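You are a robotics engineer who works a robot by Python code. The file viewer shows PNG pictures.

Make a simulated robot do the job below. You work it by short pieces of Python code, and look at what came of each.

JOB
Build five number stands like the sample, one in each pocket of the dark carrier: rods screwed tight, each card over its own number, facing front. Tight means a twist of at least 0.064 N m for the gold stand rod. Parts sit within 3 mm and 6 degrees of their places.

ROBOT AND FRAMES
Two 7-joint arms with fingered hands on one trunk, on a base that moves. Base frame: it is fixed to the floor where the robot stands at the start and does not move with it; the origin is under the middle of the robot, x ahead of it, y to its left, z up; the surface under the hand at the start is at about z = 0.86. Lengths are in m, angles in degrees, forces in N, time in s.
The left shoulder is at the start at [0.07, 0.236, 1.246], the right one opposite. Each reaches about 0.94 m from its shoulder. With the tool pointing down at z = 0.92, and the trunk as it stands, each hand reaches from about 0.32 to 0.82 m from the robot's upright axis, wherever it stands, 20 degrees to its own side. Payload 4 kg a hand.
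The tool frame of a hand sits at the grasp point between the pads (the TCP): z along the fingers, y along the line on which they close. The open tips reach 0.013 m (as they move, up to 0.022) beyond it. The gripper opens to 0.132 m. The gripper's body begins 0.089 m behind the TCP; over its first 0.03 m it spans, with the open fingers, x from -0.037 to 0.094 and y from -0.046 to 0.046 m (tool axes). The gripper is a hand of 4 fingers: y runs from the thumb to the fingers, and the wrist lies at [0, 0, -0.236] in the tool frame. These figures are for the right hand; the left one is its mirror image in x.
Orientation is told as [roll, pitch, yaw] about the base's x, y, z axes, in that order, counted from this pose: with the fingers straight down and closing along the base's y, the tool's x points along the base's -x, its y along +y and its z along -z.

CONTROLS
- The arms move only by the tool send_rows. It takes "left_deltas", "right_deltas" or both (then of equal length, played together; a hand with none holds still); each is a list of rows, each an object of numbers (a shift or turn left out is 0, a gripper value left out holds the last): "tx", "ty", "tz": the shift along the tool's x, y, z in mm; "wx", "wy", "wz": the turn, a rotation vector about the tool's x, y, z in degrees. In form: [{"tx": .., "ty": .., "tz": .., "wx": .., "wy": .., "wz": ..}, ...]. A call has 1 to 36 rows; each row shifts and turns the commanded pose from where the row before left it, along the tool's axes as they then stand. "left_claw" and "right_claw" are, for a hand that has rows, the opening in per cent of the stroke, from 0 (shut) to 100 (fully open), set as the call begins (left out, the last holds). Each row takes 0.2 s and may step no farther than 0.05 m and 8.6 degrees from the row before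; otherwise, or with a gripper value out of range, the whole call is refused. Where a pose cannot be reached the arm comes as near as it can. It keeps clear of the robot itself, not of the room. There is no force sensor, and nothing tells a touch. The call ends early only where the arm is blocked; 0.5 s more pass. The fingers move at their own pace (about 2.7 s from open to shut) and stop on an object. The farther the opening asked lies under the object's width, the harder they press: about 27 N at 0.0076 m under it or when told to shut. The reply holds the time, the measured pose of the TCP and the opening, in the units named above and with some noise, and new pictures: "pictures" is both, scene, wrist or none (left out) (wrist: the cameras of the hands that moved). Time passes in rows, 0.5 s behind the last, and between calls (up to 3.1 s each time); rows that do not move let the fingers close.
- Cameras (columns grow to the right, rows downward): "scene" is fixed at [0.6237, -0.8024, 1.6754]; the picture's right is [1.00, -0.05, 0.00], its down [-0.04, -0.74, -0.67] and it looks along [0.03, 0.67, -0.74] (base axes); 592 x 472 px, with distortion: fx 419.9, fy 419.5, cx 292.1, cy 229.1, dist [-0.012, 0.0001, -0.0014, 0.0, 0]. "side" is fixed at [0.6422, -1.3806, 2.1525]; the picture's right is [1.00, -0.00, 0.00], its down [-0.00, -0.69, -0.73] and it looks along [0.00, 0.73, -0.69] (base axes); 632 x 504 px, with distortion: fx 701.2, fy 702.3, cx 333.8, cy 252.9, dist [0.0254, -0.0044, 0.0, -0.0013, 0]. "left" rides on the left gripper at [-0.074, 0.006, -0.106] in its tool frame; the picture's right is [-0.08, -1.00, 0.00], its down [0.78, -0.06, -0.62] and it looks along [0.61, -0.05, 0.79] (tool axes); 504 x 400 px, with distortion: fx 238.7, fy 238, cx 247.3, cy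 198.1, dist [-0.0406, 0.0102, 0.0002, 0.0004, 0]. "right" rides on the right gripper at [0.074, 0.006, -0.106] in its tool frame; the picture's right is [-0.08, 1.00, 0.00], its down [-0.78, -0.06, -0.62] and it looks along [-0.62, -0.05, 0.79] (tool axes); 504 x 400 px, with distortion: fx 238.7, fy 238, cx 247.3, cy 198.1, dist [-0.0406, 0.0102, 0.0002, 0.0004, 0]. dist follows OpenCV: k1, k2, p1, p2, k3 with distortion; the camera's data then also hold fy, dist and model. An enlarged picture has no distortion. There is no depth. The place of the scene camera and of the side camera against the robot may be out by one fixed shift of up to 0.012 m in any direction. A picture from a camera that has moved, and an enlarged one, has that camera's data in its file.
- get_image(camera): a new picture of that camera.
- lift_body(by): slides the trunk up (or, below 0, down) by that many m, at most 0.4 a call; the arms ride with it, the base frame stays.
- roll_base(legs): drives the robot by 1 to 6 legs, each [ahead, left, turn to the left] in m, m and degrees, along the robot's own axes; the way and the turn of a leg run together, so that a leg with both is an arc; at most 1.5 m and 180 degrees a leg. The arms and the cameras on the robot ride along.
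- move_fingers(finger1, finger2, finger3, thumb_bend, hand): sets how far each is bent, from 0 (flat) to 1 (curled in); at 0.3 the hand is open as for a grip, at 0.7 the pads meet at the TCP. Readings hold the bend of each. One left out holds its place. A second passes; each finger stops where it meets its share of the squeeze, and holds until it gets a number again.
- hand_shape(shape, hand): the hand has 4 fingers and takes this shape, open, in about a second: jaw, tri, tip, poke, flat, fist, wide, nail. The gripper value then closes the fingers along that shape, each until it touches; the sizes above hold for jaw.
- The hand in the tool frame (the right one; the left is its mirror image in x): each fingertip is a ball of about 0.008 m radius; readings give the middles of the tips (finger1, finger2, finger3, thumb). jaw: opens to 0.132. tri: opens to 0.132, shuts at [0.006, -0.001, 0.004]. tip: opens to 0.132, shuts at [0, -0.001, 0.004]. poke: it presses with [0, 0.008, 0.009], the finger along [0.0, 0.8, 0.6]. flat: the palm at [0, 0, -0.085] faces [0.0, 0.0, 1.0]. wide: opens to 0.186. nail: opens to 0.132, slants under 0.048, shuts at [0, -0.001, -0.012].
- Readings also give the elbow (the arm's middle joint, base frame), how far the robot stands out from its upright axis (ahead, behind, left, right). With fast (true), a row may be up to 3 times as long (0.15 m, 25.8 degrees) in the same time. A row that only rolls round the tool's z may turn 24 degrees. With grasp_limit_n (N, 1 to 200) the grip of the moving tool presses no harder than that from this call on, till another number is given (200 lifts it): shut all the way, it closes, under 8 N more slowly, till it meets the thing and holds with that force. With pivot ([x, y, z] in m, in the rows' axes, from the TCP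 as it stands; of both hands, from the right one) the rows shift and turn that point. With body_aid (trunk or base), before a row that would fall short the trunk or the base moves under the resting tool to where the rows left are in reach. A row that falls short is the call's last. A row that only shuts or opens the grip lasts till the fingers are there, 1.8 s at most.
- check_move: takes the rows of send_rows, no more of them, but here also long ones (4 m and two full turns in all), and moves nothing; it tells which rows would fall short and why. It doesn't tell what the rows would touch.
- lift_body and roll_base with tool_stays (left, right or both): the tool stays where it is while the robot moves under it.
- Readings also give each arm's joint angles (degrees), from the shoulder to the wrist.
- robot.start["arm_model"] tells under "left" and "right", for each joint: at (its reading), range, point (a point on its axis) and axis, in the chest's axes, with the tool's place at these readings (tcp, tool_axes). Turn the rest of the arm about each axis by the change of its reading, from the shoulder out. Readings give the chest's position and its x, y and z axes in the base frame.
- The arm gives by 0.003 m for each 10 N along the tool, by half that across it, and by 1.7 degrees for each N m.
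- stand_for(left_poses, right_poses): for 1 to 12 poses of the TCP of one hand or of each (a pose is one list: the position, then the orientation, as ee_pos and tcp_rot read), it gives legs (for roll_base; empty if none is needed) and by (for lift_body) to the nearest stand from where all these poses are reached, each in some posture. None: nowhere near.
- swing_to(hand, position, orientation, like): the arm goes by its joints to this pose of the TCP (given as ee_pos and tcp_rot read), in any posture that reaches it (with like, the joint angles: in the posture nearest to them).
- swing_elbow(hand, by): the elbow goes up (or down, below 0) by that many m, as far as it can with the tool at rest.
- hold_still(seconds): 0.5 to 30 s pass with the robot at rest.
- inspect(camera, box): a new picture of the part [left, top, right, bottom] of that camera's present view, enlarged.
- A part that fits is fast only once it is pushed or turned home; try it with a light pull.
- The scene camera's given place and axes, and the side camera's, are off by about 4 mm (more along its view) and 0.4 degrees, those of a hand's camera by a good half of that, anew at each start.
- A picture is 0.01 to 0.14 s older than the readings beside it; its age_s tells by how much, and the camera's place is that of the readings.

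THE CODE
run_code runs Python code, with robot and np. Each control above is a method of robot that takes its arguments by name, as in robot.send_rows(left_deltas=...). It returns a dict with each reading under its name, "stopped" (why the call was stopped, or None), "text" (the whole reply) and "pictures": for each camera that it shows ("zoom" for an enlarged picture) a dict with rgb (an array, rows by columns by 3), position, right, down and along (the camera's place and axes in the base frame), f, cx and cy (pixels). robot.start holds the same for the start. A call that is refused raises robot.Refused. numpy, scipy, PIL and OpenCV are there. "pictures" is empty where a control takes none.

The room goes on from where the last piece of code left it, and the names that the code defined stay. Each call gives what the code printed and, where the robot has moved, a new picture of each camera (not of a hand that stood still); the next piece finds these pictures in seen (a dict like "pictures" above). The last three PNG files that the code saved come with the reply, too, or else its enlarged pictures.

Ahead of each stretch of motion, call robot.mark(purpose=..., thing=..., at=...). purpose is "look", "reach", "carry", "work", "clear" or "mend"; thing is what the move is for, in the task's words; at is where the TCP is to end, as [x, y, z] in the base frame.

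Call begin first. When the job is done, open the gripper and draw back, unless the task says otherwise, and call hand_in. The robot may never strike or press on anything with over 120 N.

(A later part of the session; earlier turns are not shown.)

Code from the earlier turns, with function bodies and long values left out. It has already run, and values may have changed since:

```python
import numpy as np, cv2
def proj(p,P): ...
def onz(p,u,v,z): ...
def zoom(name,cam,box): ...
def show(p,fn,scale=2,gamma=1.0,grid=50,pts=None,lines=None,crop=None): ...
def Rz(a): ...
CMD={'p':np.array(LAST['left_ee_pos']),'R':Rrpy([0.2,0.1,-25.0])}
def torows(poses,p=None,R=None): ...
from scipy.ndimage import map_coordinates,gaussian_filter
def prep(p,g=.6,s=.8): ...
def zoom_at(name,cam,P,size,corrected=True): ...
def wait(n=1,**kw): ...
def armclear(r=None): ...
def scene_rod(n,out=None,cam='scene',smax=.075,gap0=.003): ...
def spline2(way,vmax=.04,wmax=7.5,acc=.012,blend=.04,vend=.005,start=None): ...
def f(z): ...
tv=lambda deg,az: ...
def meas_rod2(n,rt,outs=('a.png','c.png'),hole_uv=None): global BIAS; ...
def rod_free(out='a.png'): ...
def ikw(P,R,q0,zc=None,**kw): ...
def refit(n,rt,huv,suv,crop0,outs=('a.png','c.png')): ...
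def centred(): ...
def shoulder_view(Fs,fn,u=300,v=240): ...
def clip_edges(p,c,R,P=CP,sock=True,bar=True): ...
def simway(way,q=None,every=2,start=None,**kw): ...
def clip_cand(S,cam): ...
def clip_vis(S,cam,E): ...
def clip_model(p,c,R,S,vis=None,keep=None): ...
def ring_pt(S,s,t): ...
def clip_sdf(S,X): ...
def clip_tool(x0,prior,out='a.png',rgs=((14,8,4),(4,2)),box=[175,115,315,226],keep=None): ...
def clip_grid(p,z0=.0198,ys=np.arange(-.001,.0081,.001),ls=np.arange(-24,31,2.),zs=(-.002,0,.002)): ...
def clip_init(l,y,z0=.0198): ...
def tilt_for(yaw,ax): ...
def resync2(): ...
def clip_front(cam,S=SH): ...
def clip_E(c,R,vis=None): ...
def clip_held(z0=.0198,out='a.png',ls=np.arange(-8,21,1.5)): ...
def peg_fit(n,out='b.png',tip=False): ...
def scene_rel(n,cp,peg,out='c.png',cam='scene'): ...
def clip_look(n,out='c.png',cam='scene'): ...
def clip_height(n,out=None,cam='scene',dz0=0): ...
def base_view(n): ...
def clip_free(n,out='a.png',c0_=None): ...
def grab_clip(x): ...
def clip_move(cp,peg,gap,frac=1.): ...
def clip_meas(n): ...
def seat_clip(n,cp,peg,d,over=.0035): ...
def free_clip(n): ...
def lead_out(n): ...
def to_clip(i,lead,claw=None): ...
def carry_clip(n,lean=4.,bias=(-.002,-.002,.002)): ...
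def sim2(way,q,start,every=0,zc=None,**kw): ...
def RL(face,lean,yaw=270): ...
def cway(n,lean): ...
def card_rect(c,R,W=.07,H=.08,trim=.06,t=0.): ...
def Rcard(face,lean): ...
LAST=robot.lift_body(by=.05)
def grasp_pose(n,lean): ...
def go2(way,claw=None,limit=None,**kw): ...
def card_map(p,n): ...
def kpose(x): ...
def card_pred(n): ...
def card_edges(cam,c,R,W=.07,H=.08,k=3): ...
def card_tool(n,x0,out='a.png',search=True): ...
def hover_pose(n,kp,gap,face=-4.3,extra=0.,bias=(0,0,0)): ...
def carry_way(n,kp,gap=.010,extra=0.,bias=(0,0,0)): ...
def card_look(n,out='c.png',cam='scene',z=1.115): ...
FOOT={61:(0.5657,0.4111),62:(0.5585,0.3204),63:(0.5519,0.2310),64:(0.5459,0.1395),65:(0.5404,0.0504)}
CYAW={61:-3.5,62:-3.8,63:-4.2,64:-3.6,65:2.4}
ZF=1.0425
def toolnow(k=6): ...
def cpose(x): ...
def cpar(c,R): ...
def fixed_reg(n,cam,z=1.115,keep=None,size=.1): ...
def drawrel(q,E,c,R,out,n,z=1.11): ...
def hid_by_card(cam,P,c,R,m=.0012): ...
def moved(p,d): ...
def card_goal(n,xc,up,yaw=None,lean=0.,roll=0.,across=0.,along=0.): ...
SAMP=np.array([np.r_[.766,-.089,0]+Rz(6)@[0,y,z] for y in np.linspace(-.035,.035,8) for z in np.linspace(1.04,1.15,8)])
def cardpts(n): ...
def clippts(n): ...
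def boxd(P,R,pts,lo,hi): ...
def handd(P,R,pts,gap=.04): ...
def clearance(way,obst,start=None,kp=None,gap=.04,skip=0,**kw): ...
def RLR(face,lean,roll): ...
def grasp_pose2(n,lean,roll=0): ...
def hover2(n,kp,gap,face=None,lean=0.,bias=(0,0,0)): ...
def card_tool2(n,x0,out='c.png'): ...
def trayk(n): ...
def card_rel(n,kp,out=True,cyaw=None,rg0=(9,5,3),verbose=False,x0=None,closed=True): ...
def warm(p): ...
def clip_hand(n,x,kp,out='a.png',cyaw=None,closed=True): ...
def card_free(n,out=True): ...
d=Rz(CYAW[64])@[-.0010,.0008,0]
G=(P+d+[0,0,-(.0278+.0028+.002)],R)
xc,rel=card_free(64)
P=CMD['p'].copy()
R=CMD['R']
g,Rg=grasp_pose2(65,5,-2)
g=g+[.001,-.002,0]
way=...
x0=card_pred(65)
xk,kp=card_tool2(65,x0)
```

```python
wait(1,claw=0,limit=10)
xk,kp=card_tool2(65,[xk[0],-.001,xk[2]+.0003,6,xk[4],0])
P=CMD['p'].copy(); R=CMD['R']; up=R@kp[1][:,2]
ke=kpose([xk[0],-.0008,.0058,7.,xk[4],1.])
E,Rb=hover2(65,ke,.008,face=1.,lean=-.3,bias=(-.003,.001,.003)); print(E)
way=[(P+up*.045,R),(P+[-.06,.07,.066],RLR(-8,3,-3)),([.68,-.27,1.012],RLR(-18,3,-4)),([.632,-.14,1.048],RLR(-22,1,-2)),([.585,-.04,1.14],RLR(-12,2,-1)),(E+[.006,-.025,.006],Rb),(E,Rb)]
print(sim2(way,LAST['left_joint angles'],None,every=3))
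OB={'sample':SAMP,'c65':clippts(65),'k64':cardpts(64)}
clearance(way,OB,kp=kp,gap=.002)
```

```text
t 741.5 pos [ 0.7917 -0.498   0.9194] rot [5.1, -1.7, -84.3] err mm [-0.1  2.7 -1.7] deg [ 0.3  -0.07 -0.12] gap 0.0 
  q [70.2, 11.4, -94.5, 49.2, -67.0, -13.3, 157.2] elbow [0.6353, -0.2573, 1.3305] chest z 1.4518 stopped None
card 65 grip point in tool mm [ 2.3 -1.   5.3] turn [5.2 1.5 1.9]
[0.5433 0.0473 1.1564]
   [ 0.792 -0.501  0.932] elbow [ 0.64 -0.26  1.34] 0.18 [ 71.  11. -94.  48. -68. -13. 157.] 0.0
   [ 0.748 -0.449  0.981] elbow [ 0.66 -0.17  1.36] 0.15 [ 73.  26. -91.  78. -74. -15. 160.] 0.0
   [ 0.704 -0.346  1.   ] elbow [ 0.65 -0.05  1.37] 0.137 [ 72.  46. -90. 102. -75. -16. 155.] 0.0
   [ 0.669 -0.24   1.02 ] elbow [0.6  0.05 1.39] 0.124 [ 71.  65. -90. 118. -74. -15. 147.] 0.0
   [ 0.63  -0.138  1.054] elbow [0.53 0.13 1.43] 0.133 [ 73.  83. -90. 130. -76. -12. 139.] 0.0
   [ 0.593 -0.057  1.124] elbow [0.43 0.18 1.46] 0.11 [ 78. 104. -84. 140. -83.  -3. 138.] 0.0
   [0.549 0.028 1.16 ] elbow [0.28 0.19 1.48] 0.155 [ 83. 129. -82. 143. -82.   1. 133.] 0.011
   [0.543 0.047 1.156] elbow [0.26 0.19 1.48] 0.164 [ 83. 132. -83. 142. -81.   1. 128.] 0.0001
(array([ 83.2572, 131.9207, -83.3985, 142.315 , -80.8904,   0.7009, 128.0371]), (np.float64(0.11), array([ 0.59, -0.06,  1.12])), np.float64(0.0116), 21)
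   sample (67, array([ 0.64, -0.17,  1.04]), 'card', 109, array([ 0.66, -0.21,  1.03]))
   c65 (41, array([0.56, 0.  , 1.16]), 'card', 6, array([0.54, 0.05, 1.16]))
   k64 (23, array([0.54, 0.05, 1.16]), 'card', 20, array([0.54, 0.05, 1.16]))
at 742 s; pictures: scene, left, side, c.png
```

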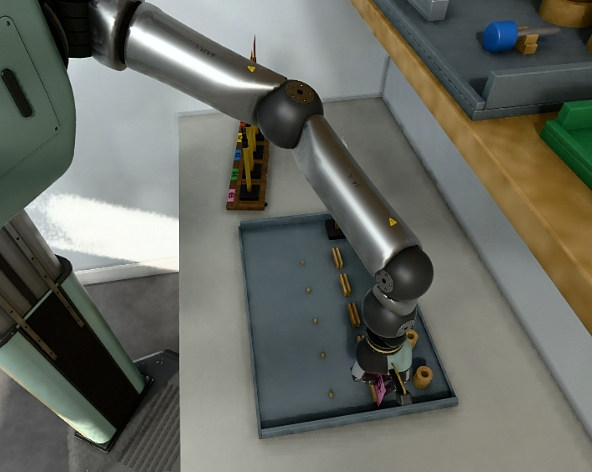

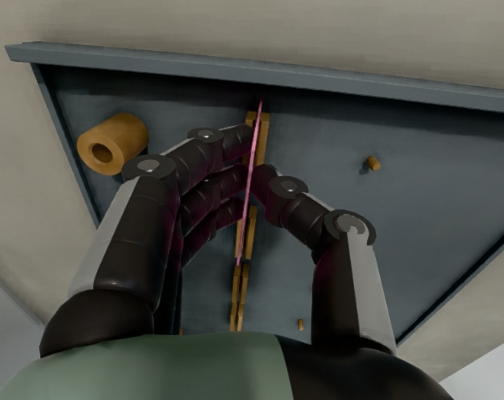

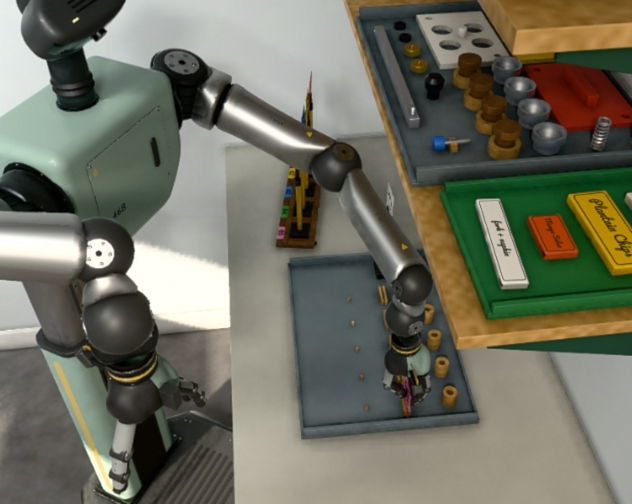

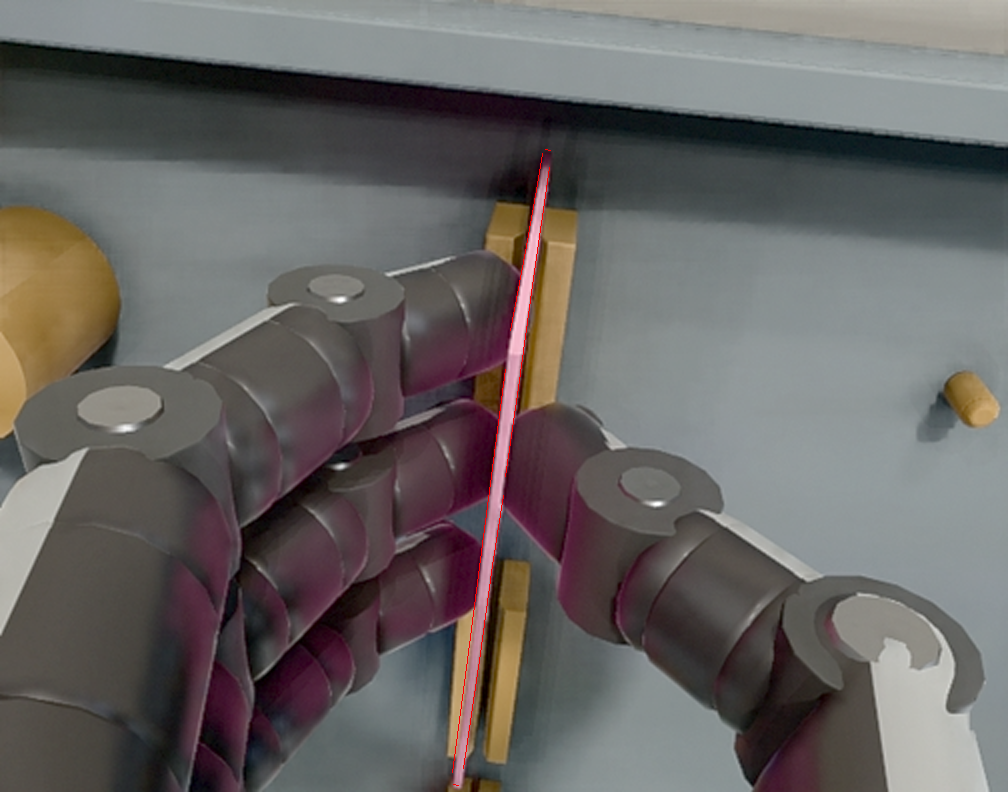

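```python
E,Rb=hover2(65,ke,.008,face=1.,lean=.7,bias=(-.003,.001,.003)); print(E)
way=[(P+up*.045,R),(P+[-.06,.07,.066],RLR(-8,3,-3)),([.68,-.27,1.012],RLR(-18,3,-4)),([.634,-.14,1.045],RLR(-22,1,-2)),([.598,-.035,1.125],RLR(-12,3,-2)),(E+[.024,-.012,.007],RLR(-3,5,-2)),(E,Rb)]
print(sim2(way,LAST['left_joint angles'],None,every=1,vend=.004))
clearance(way,OB,kp=kp,gap=.002)
print(robot.check_move(left_deltas=torows(spline2(way,vend=.004)))['text'][:300])
```

```text
[0.5442 0.0473 1.1564]
   [ 0.792 -0.501  0.933] elbow [ 0.64 -0.26  1.34] 0.18 [ 71.  11. -94.  48. -68. -13. 157.] 0.0
   [ 0.79  -0.498  0.955] elbow [ 0.64 -0.25  1.35] 0.167 [ 73.  13. -93.  53. -71. -13. 159.] 0.0
   [ 0.771 -0.477  0.973] elbow [ 0.66 -0.21  1.35] 0.156 [ 73.  20. -92.  66. -73. -15. 160.] 0.0001
   [ 0.748 -0.448  0.982] elbow [ 0.66 -0.17  1.36] 0.15 [ 73.  27. -91.  78. -74. -15. 160.] 0.0
   [ 0.729 -0.416  0.989] elbow [ 0.66 -0.13  1.36] 0.146 [ 73.  33. -91.  88. -75. -16. 159.] 0.0
   [ 0.716 -0.38   0.995] elbow [ 0.66 -0.09  1.36] 0.142 [ 72.  40. -91.  95. -75. -16. 157.] 0.0
   [ 0.704 -0.344  1.   ] elbow [ 0.65 -0.05  1.37] 0.137 [ 72.  46. -90. 102. -75. -16. 155.] 0.0
   [ 0.692 -0.308  1.006] elbow [ 0.64 -0.01  1.38] 0.132 [ 72.  53. -90. 108. -74. -16. 153.] 0.0
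   [ 0.681 -0.273  1.012] elbow [0.62 0.02 1.38] 0.127 [ 71.  59. -90. 114. -74. -16. 149.] 0.0
   [ 0.668 -0.237  1.02 ] elbow [0.6  0.05 1.39] 0.124 [ 71.  65. -91. 118. -74. -15. 147.] 0.0
   [ 0.656 -0.202  1.029] elbow [0.58 0.08 1.41] 0.125 [ 71.  71. -90. 122. -74. -14. 144.] 0.0
   [ 0.644 -0.167  1.038] elbow [0.56 0.11 1.42] 0.13 [ 72.  77. -90. 126. -75. -13. 140.] 0.0
   [ 0.632 -0.134  1.053] elbow [0.53 0.13 1.43] 0.134 [ 72.  84. -90. 129. -75. -12. 137.] 0.0
   [ 0.621 -0.103  1.073] elbow [0.49 0.16 1.45] 0.128 [ 74.  91. -89. 133. -76. -10. 136.] 0.0
   [ 0.611 -0.074  1.095] elbow [0.45 0.17 1.46] 0.116 [ 75.  99. -87. 135. -78.  -7. 135.] 0.0
   [ 0.601 -0.044  1.117] elbow [0.41 0.19 1.47] 0.109 [ 77. 106. -85. 137. -79.  -3. 133.] 0.0
   [ 0.589 -0.014  1.136] elbow [0.37 0.2  1.48] 0.112 [ 79. 113. -83. 139. -81.  -0. 131.] 0.0
   [0.575 0.018 1.153] elbow [0.32 0.2  1.48] 0.123 [ 80. 121. -81. 139. -82.   2. 129.] 0.0
   [0.56  0.039 1.16 ] elbow [0.29 0.2  1.49] 0.139 [ 81. 127. -81. 140. -82.   3. 128.] 0.0
   [0.547 0.046 1.157] elbow [0.27 0.19 1.49] 0.154 [ 81. 130. -82. 141. -81.   2. 128.] 0.0
   [0.544 0.047 1.156] elbow [0.26 0.19 1.49] 0.158 [ 81. 131. -82. 142. -80.   2. 129.] 0.0001
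(array([ 81.1238, 130.9176, -82.4456, 141.6284, -80.2685,   1.5066, 128.5673]), (np.float64(0.109), array([ 0.6 , -0.04,  1.12])), np.float64(0.0001), 21)
   sample (65, array([ 0.64, -0.17,  1.04]), 'card', 107, array([ 0.66, -0.2 ,  1.03]))
   c65 (40, array([ 0.59, -0.02,  1.14]), 'card', 6, array([0.54, 0.05, 1.16]))
   k64 (23, array([0.54, 0.05, 1.16]), 'card', 20, array([0.54, 0.05, 1.16]))
every row is in reach
left fingertips at the last pose, as now bent (base frame): [[0.547, 0.026, 1.152], [0.547, 0.049, 1.152], [0.547, 0.072, 1.153], [0.532, 0.048, 1.153]]
at 742 s; pictures: scene, side
```

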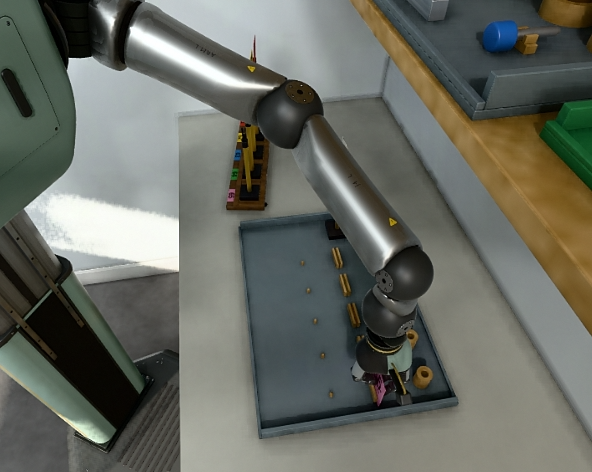

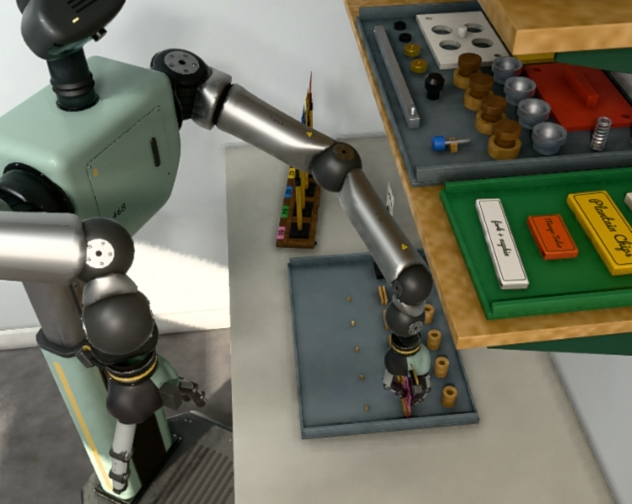

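```python
robot.mark(purpose='carry',thing='card 65',at=[float(v) for v in E-[0,0,.036]])
go2(way,vend=.004); armclear()
xk,kp=card_tool2(65,xk,out=None)
xc,rel=card_rel(65,kp); xc2,rel2=clip_hand(65,xc,kp)
```

```text
t 746.7 pos [0.5424 0.0499 1.1559] rot [6.1, -1.2, -88.3] err mm [-1.8  2.6 -0.5] deg [ 0.3   0.2  -0.23] gap 0.0 
  q [64.2, 133.9, -76.7, 142.1, -66.9, 3.3, 128.5] elbow [0.2658, 0.1773, 1.5477] chest z 1.4481 stopped None
  elbow [0.264 0.179 1.549] j5 [0.503 0.053 1.47 ] axis to shelf 0.163
card 65 grip point in tool mm [ 3.  -0.8  5.2] turn [6.2 1.6 3.7]
card 65 bottom middle vs ring top (across, along, up) mm [-1.4  0.1  7.6] yaw,lean,roll [-1.2  0.7  0.8] by hand [-1.8  0.1  0.6] | hand cam x miss 0.2 | vs hand-cam world [-2.8 -0.6  0.7]
  fit: n [(34, 81)] median px [np.float64(0.37)]
  by colour: rel [-1.4  0.   7.6] x miss 1.0 slide -0.0
at 747 s; pictures: scene, left, side, b.png, a.png, c.png
```

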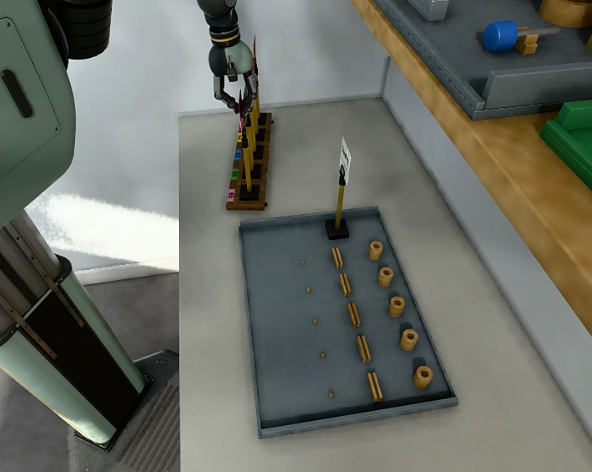

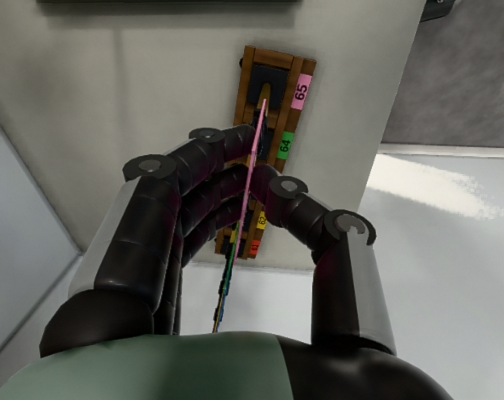

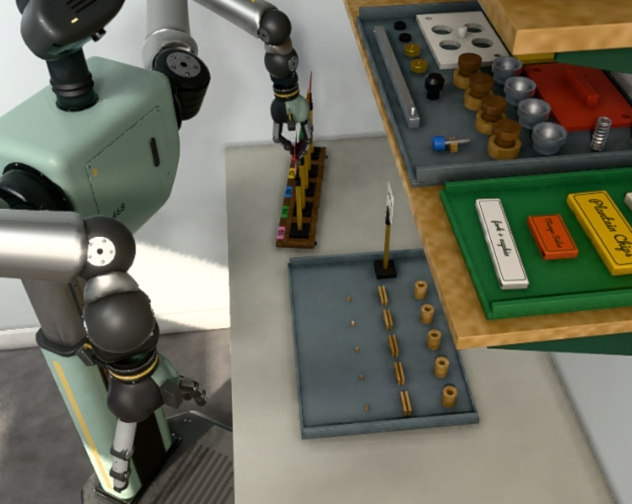

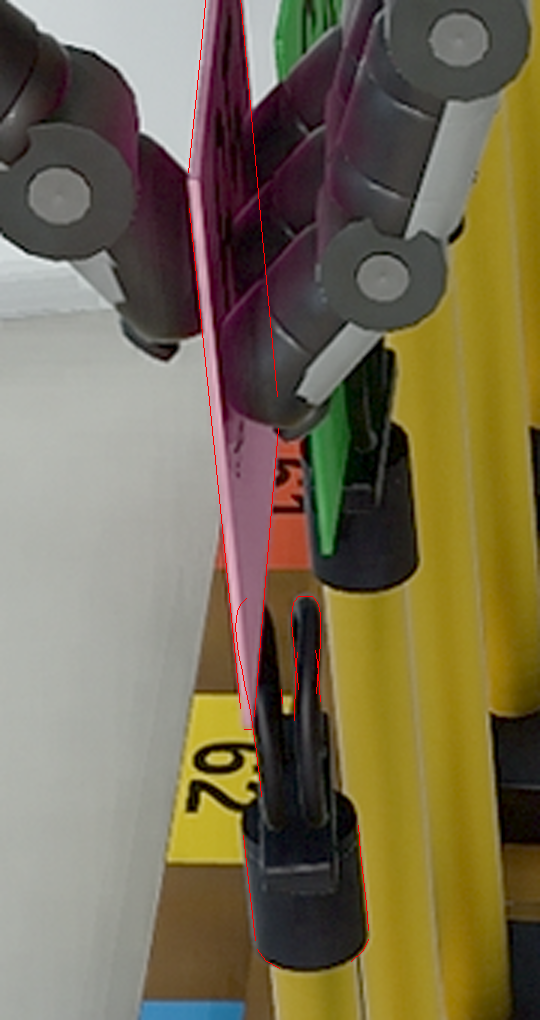

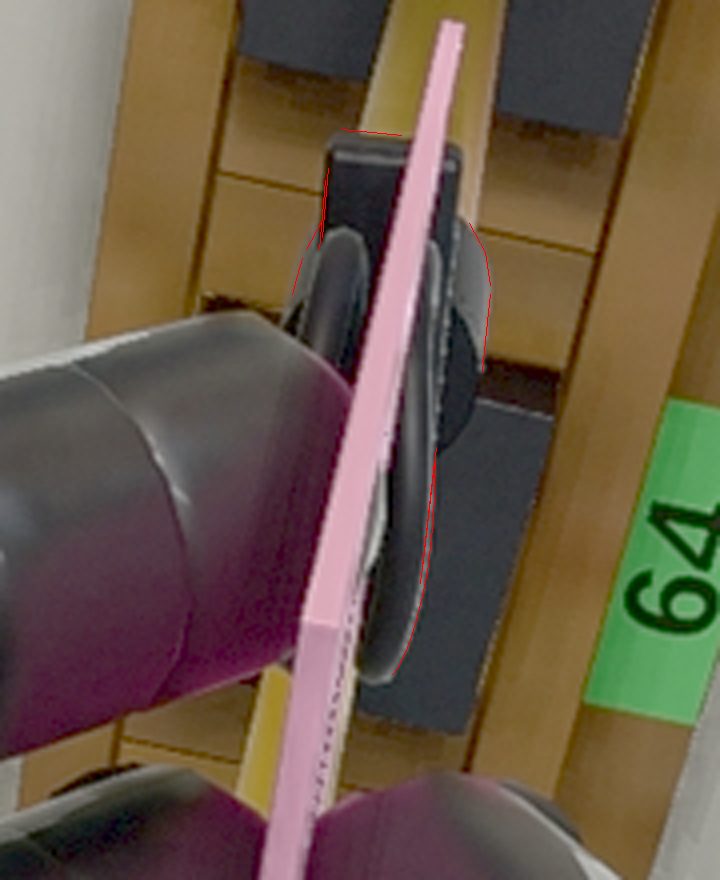

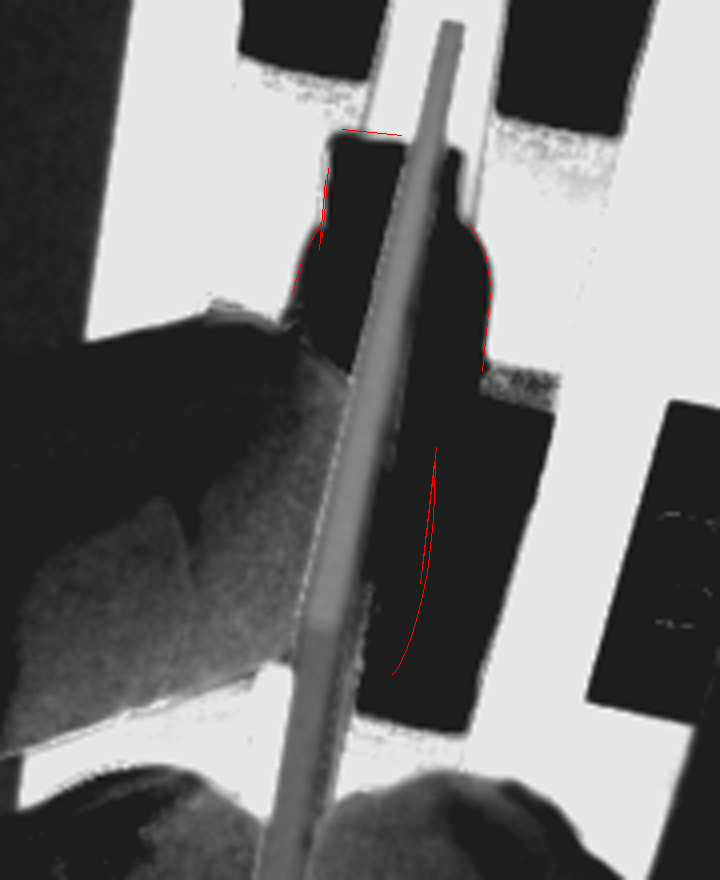

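```python
xm=(xc+xc2)/2; xm[3]=-1.4; xm[4]=.5
G=card_goal(65,xm,.003,yaw=0.,lean=.2,roll=.1,across=-.0003); print(G[0]-CMD['p'])
go2([G],vend=.003,acc=.005)
xk,kp=card_tool2(65,xk,out=None)
xc,rel=card_rel(65,kp); xc2,rel2=clip_hand(65,xc,kp)
```

```text
[ 0.0009  0.0007 -0.0045]
t 747.5 pos [0.5432 0.0489 1.1537] rot [6.3, -1.7, -86.9] err mm [-2.   0.9  1.8] deg [ 0.47  0.28 -0.23] gap 0.0 
  q [64.6, 134.1, -77.9, 141.7, -66.1, 2.8, 129.2] elbow [0.2627, 0.1785, 1.5484] chest z 1.4481 stopped None
card 65 grip point in tool mm [ 3.  -1.   5.2] turn [6.7 1.7 3.6]
card 65 bottom middle vs ring top (across, along, up) mm [-0.3  0.6  4.3] yaw,lean,roll [0.1 0.5 0.3] by hand [-0.2  0.3  0.2] | hand cam x miss -0.2 | vs hand-cam world [-1.3 -0.1  1.9]
  fit: n [(35, 72)] median px [np.float64(0.32)]
  by colour: rel [-0.3  0.5  4.3] x miss 0.6 slide -0.1
at 747 s; pictures: scene, left, side, b.png, a.png, c.png
```

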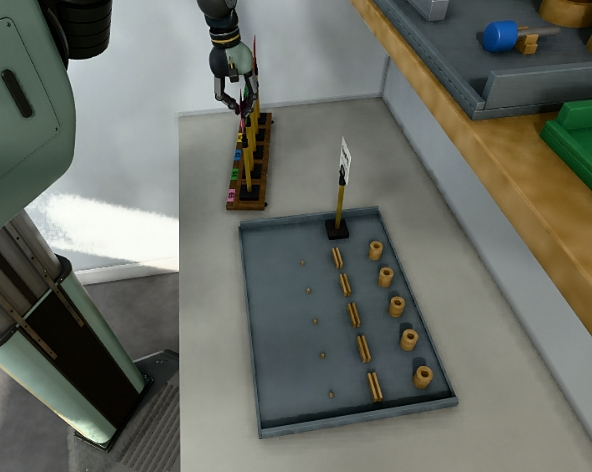

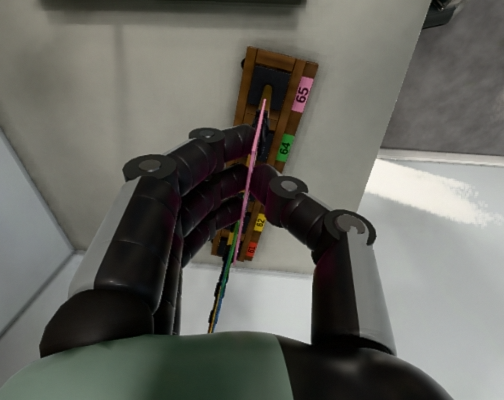

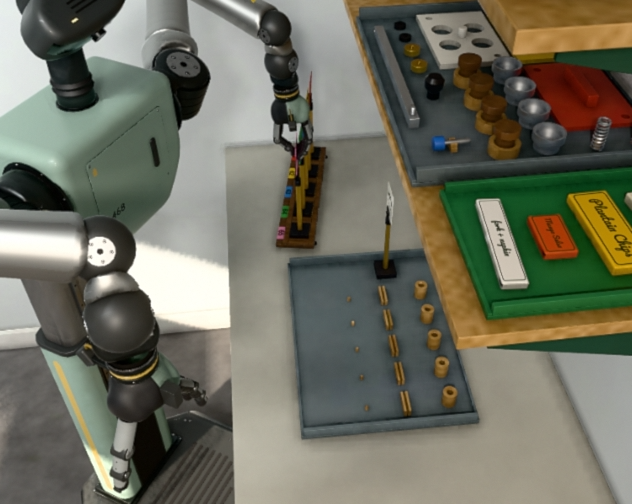

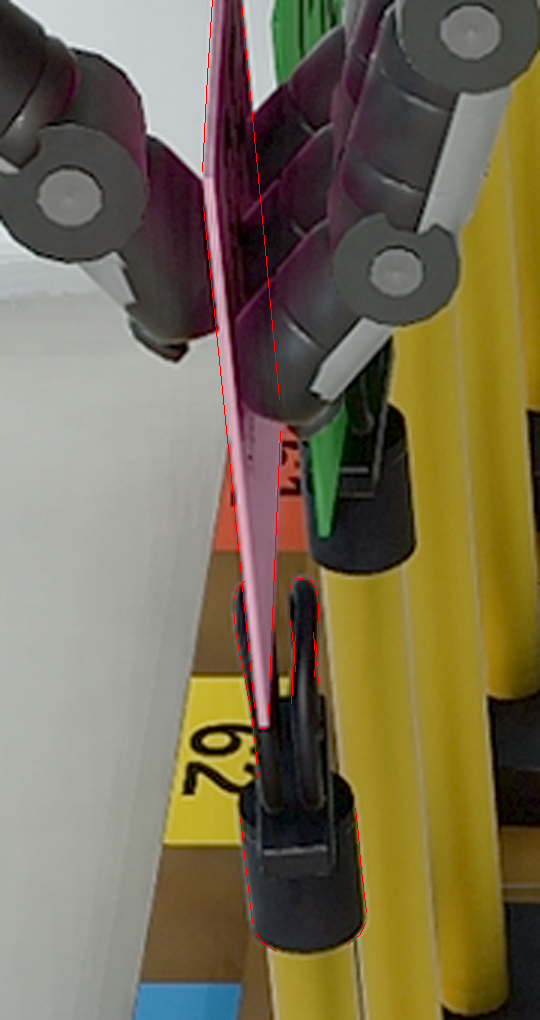

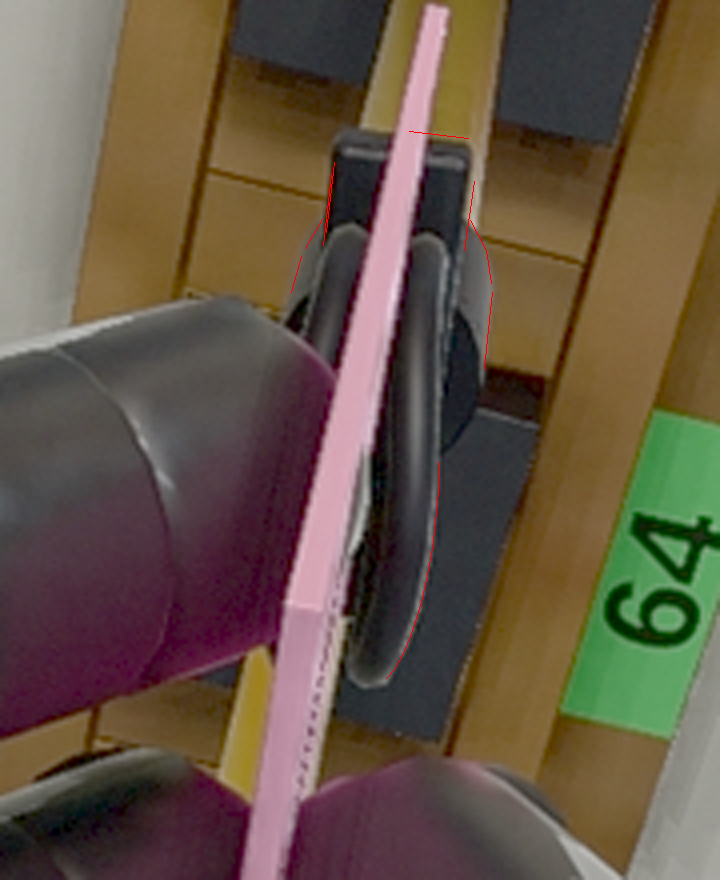

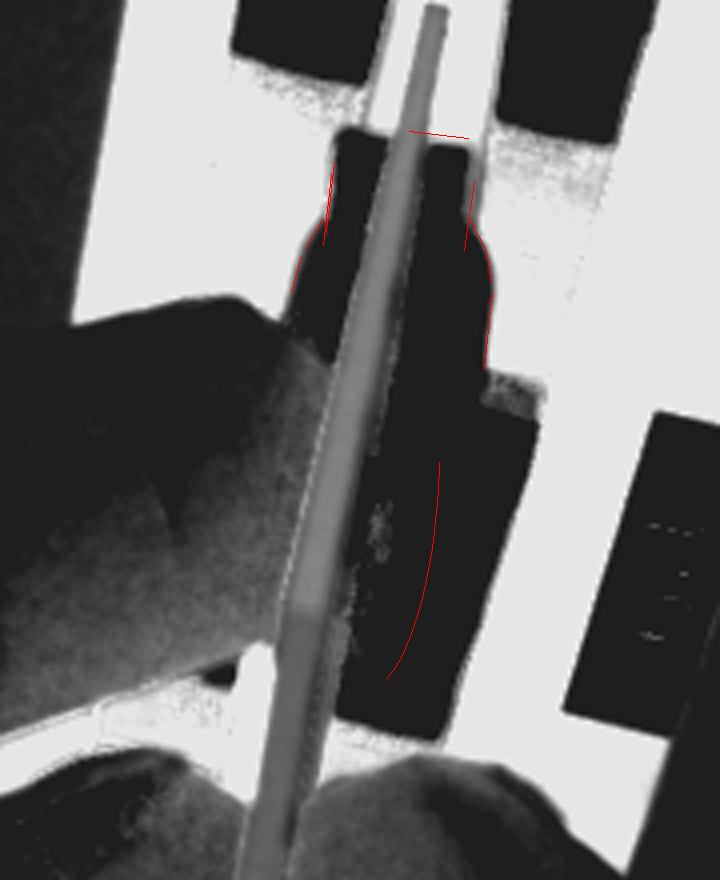

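```python
xm=(xc+xc2)/2
G1=card_goal(65,xm,-.013,yaw=0.,lean=.3,roll=.2,across=-.0002); G2=card_goal(65,xm,-.025,yaw=-5.6,lean=.3,roll=.2,across=-.0003); G3=card_goal(65,xm,-.0293,yaw=-5.6,lean=.3,roll=.2,across=-.0003)
robot.mark(purpose='work',thing='card 65 into its clip',at=[float(v) for v in G3[0]])
go2([G1,G2,G3],vmax=.007,wmax=2.2,vend=.002,acc=.002,blend=.003)
CYAW[65]=-3.6
xk,kp=card_tool2(65,xk,out=None)
xc,rel=card_rel(65,kp); xc2,rel2=clip_hand(65,xc,kp)
```

```text
t 749.7 pos [0.5427 0.0488 1.1208] rot [6.7, -2.1, -92.4] err mm [-2.1  1.4  2.5] deg [ 0.17  0.03 -0.04] gap 0.0 
  q [65.8, 132.0, -86.2, 139.6, -61.6, -2.0, 120.6] elbow [0.2677, 0.18, 1.5373] chest z 1.4494 stopped None
card 65 grip point in tool mm [ 3.7 -0.7  5.1] turn [5.8 1.8 3. ]
card 65 bottom middle vs ring top (across, along, up) mm [ -0.6   1.9 -29.9] yaw,lean,roll [-4.4 -0.4  0.2] by hand [-5.2 -0.9 -0.2] | hand cam x miss -0.5 | vs hand-cam world [-3.9  1.8  0.4]
  fit: n [(9, 30)] median px [np.float64(0.38)]
  by colour: rel [ -0.  -2. -27.] x miss 1.3 slide -4.0
at 750 s; pictures: scene, left, side, b.png, a.png, c.png
```

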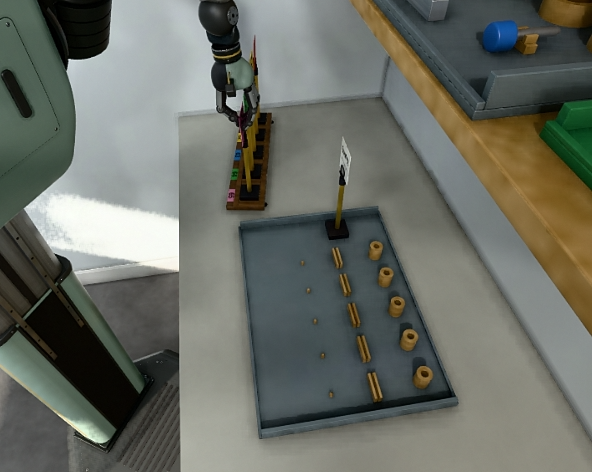

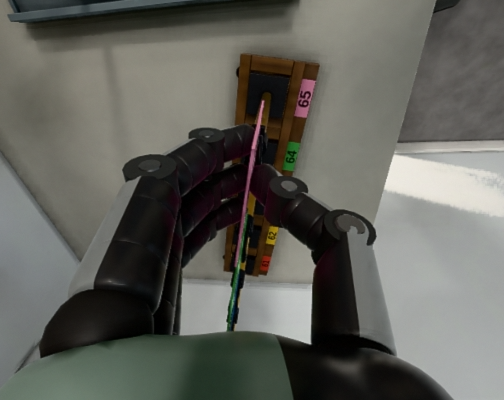

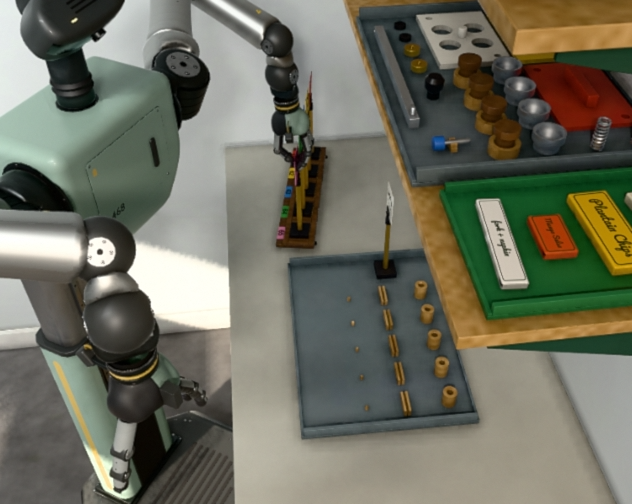

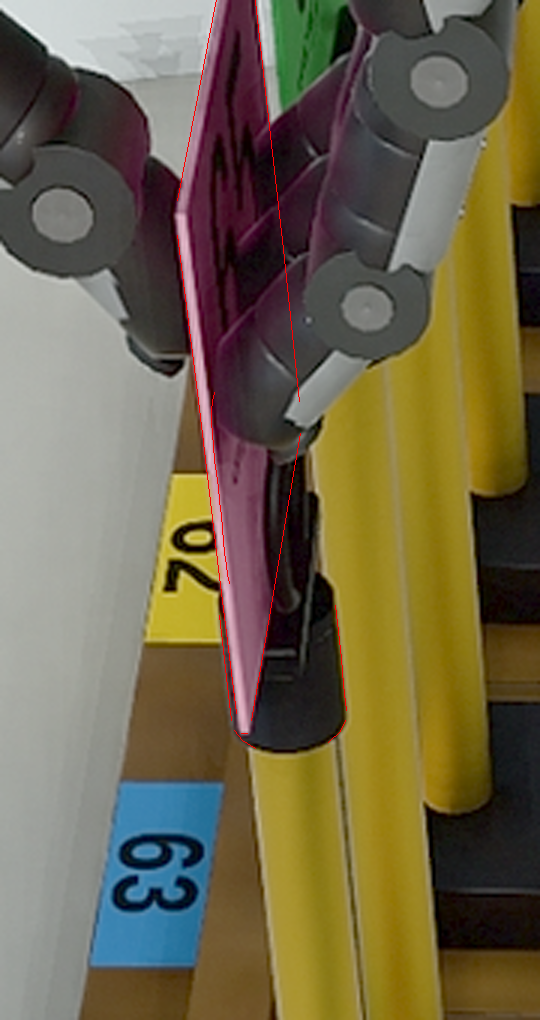

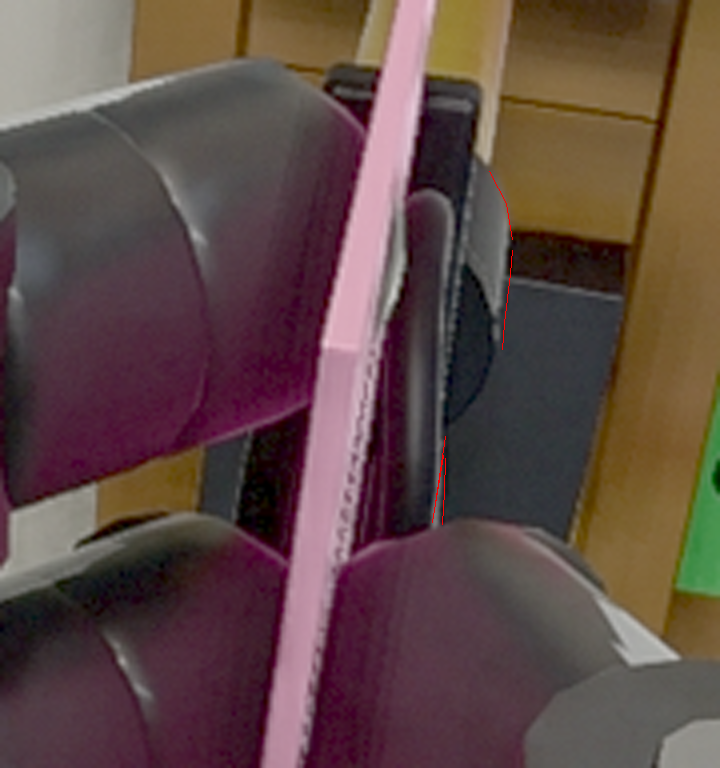

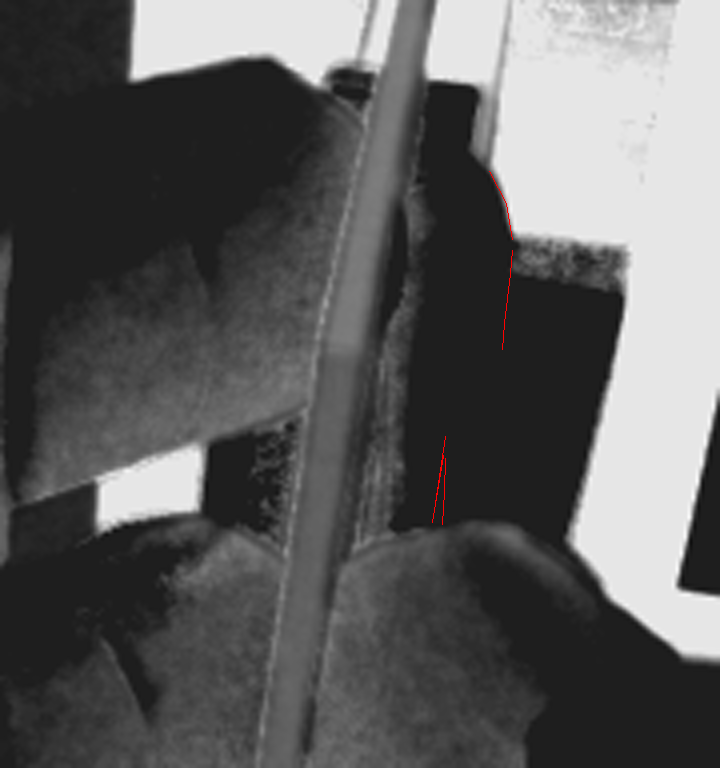

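```python
def clip_yaw(n,xc,y0,out='a.png',cam='scene'):
    S0=np.r_[FOOT[n],ZF]; c,R=cpose(xc); q=zoom_at('sc_g' if cam=='scene' else 'side_g',cam,S0+[0,0,.03],.1); u,w=proj(q,S0+[0,0,.025])[0].astype(int)
    show(q,out,scale=6,gamma=.45,grid=10,crop=(u-50,w-80,u+50,w+70)); return q
q=clip_yaw(65,xc2,-2)
b,x=scene_rod(65)
ph=zoom('lk','left',[215,90,299,157]); show(ph,'b.png',scale=2,gamma=.45,grid=50)
```

```text
stand 65 base xy mm [ 1.3 -1.9] yaw -3.5 | rod dx -0.45 gap 0.88 lean x 0.4
at 750 s; pictures: a.png, b.png
```

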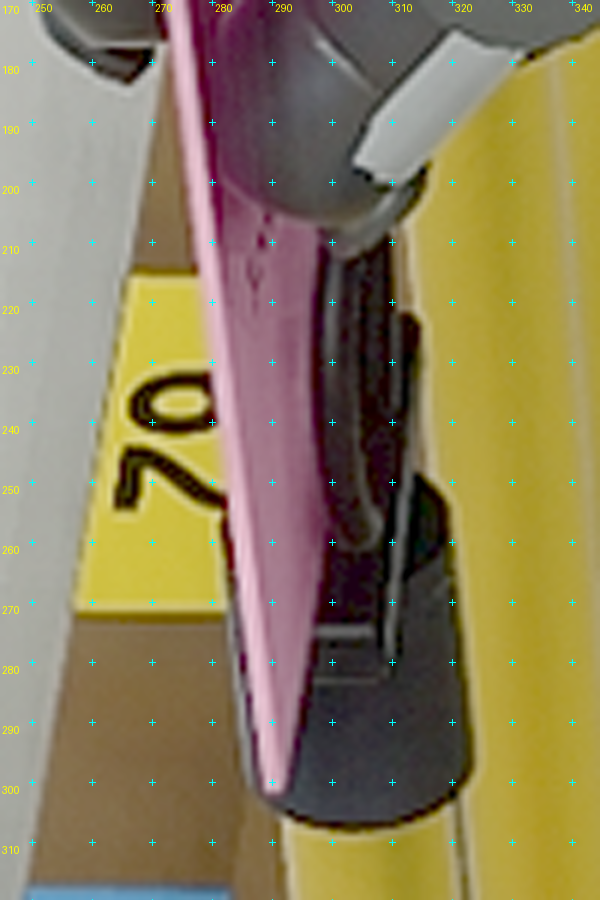

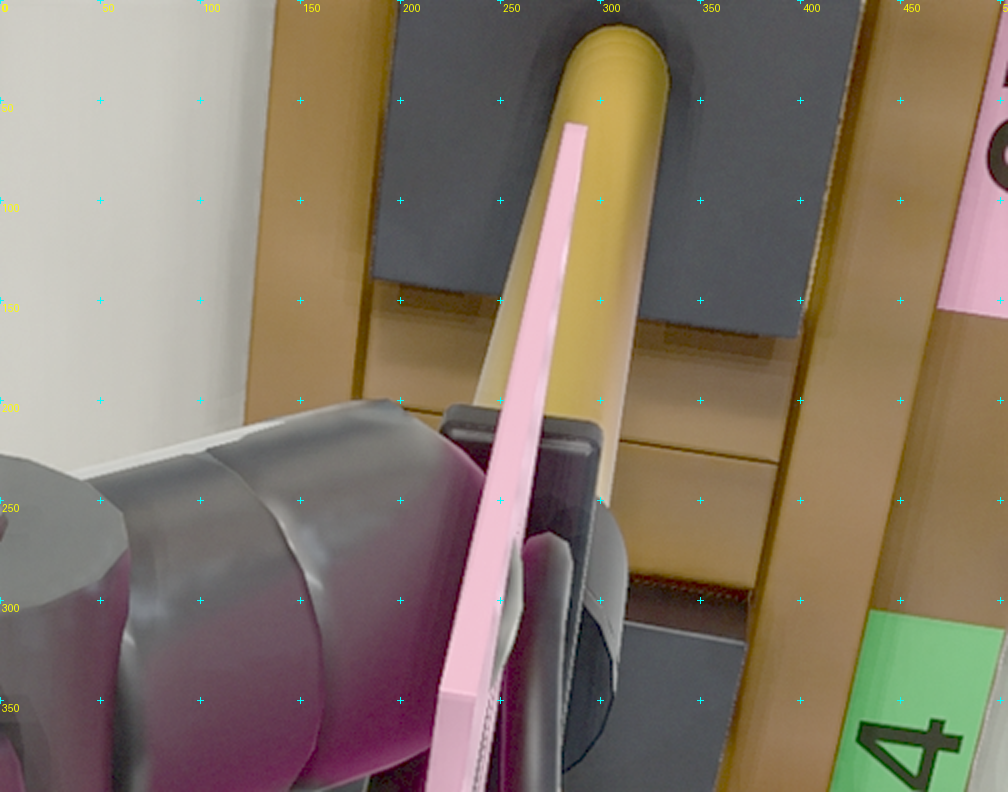

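```python
def yawline(p,a,b,z):
    A,B=onz(p,*a,z),onz(p,*b,z); d=B-A; return np.degrees(np.arctan2(-d[0],d[1])).round(1)
def ridge(p,pts,half=3):
    g=prep(p,g=.5,s=.7).mean(2); o=[]
    (u0,v0),(u1,v1)=pts
    for t in np.linspace(0,1,25):
        u,v=u0+(u1-u0)*t,v0+(v1-v0)*t; us=u+np.arange(-half,half+.01,.1); pr=map_coordinates(g,[np.full(len(us),v),us],order=3); o.append((us[pr.argmax()],v))
    o=np.array(o); k=np.polyfit(o[:,1],o[:,0],1); return (np.polyval(k,v0),v0),(np.polyval(k,v1),v1),np.std(o[:,0]-np.polyval(k,o[:,1])).round(2)
a,b_,s=ridge(q,((309.9,272),(312.9,243)),1.5); print('scene',a,b_,s,yawline(q,a,b_,ZF+.0248))
a,b_,s=ridge(ph,((297,240),(284,345)),3); print('hand',a,b_,s,yawline(ph,a,b_,ZF+.0248))
A,B=onz(ph,226,214,ZF+.0248),onz(ph,295,224,ZF+.0248); d=A-B; print('bar end',np.degrees(np.arctan2(d[1],d[0])).round(1))
A,B=onz(ph,186,139,.8937),onz(ph,399,168,.8937); d=A-B; print('base',np.degrees(np.arctan2(d[1],d[0])).round(1), yawline(ph,(432,10),(399,168),.8937), yawline(ph,(197.5,15),(186,139),.8937))
```

```text
scene (np.float64(309.4313846153848), 272) (np.float64(313.85661538461534), 243) 0.38 -4.0
hand (np.float64(299.44492307692303), 240) (np.float64(282.93907692307687), 345) 0.35 -3.9
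bar end -3.8
base -3.4 -4.7 -3.3
at 750 s; pictures: none, as the robot has not moved
```

```python
CYAW[65]=-3.9
robot.mark(purpose='clear',thing='card 65',at=[float(v) for v in CMD['p']])
wait(1,claw=32)
xc,rel=card_free(65)
```

```text
t 751.4 pos [0.5425 0.0492 1.1189] rot [6.6, -2.2, -92.3] err mm [-2.3  1.8  0.6] deg [0.08 0.14 0.05] gap 0.0407 
  q [65.8, 131.9, -86.5, 139.6, -61.5, -2.1, 120.6] elbow [0.2721, 0.1819, 1.5367] chest z 1.4478 stopped None
card 65 grip point in tool mm [ 3.2 -0.1  3.6] turn [6.7 2.4 2.7]
card 65 bottom middle vs ring top (across, along, up) mm [ -1.2   2.2 -30.7] yaw,lean,roll [-4.1  0.1  0.4] by hand [-4.9 -0.   0.2] | hand cam x miss -0.6 | vs hand-cam world [-3.   1.6 -1.5]
  fit: n [(34, 108)] median px [np.float64(0.87)]
  by colour: rel [ -1.7   4.9 -32.7] x miss 0.3 slide 2.7
at 751 s; pictures: scene, left, side, b.png, a.png, c.png
```

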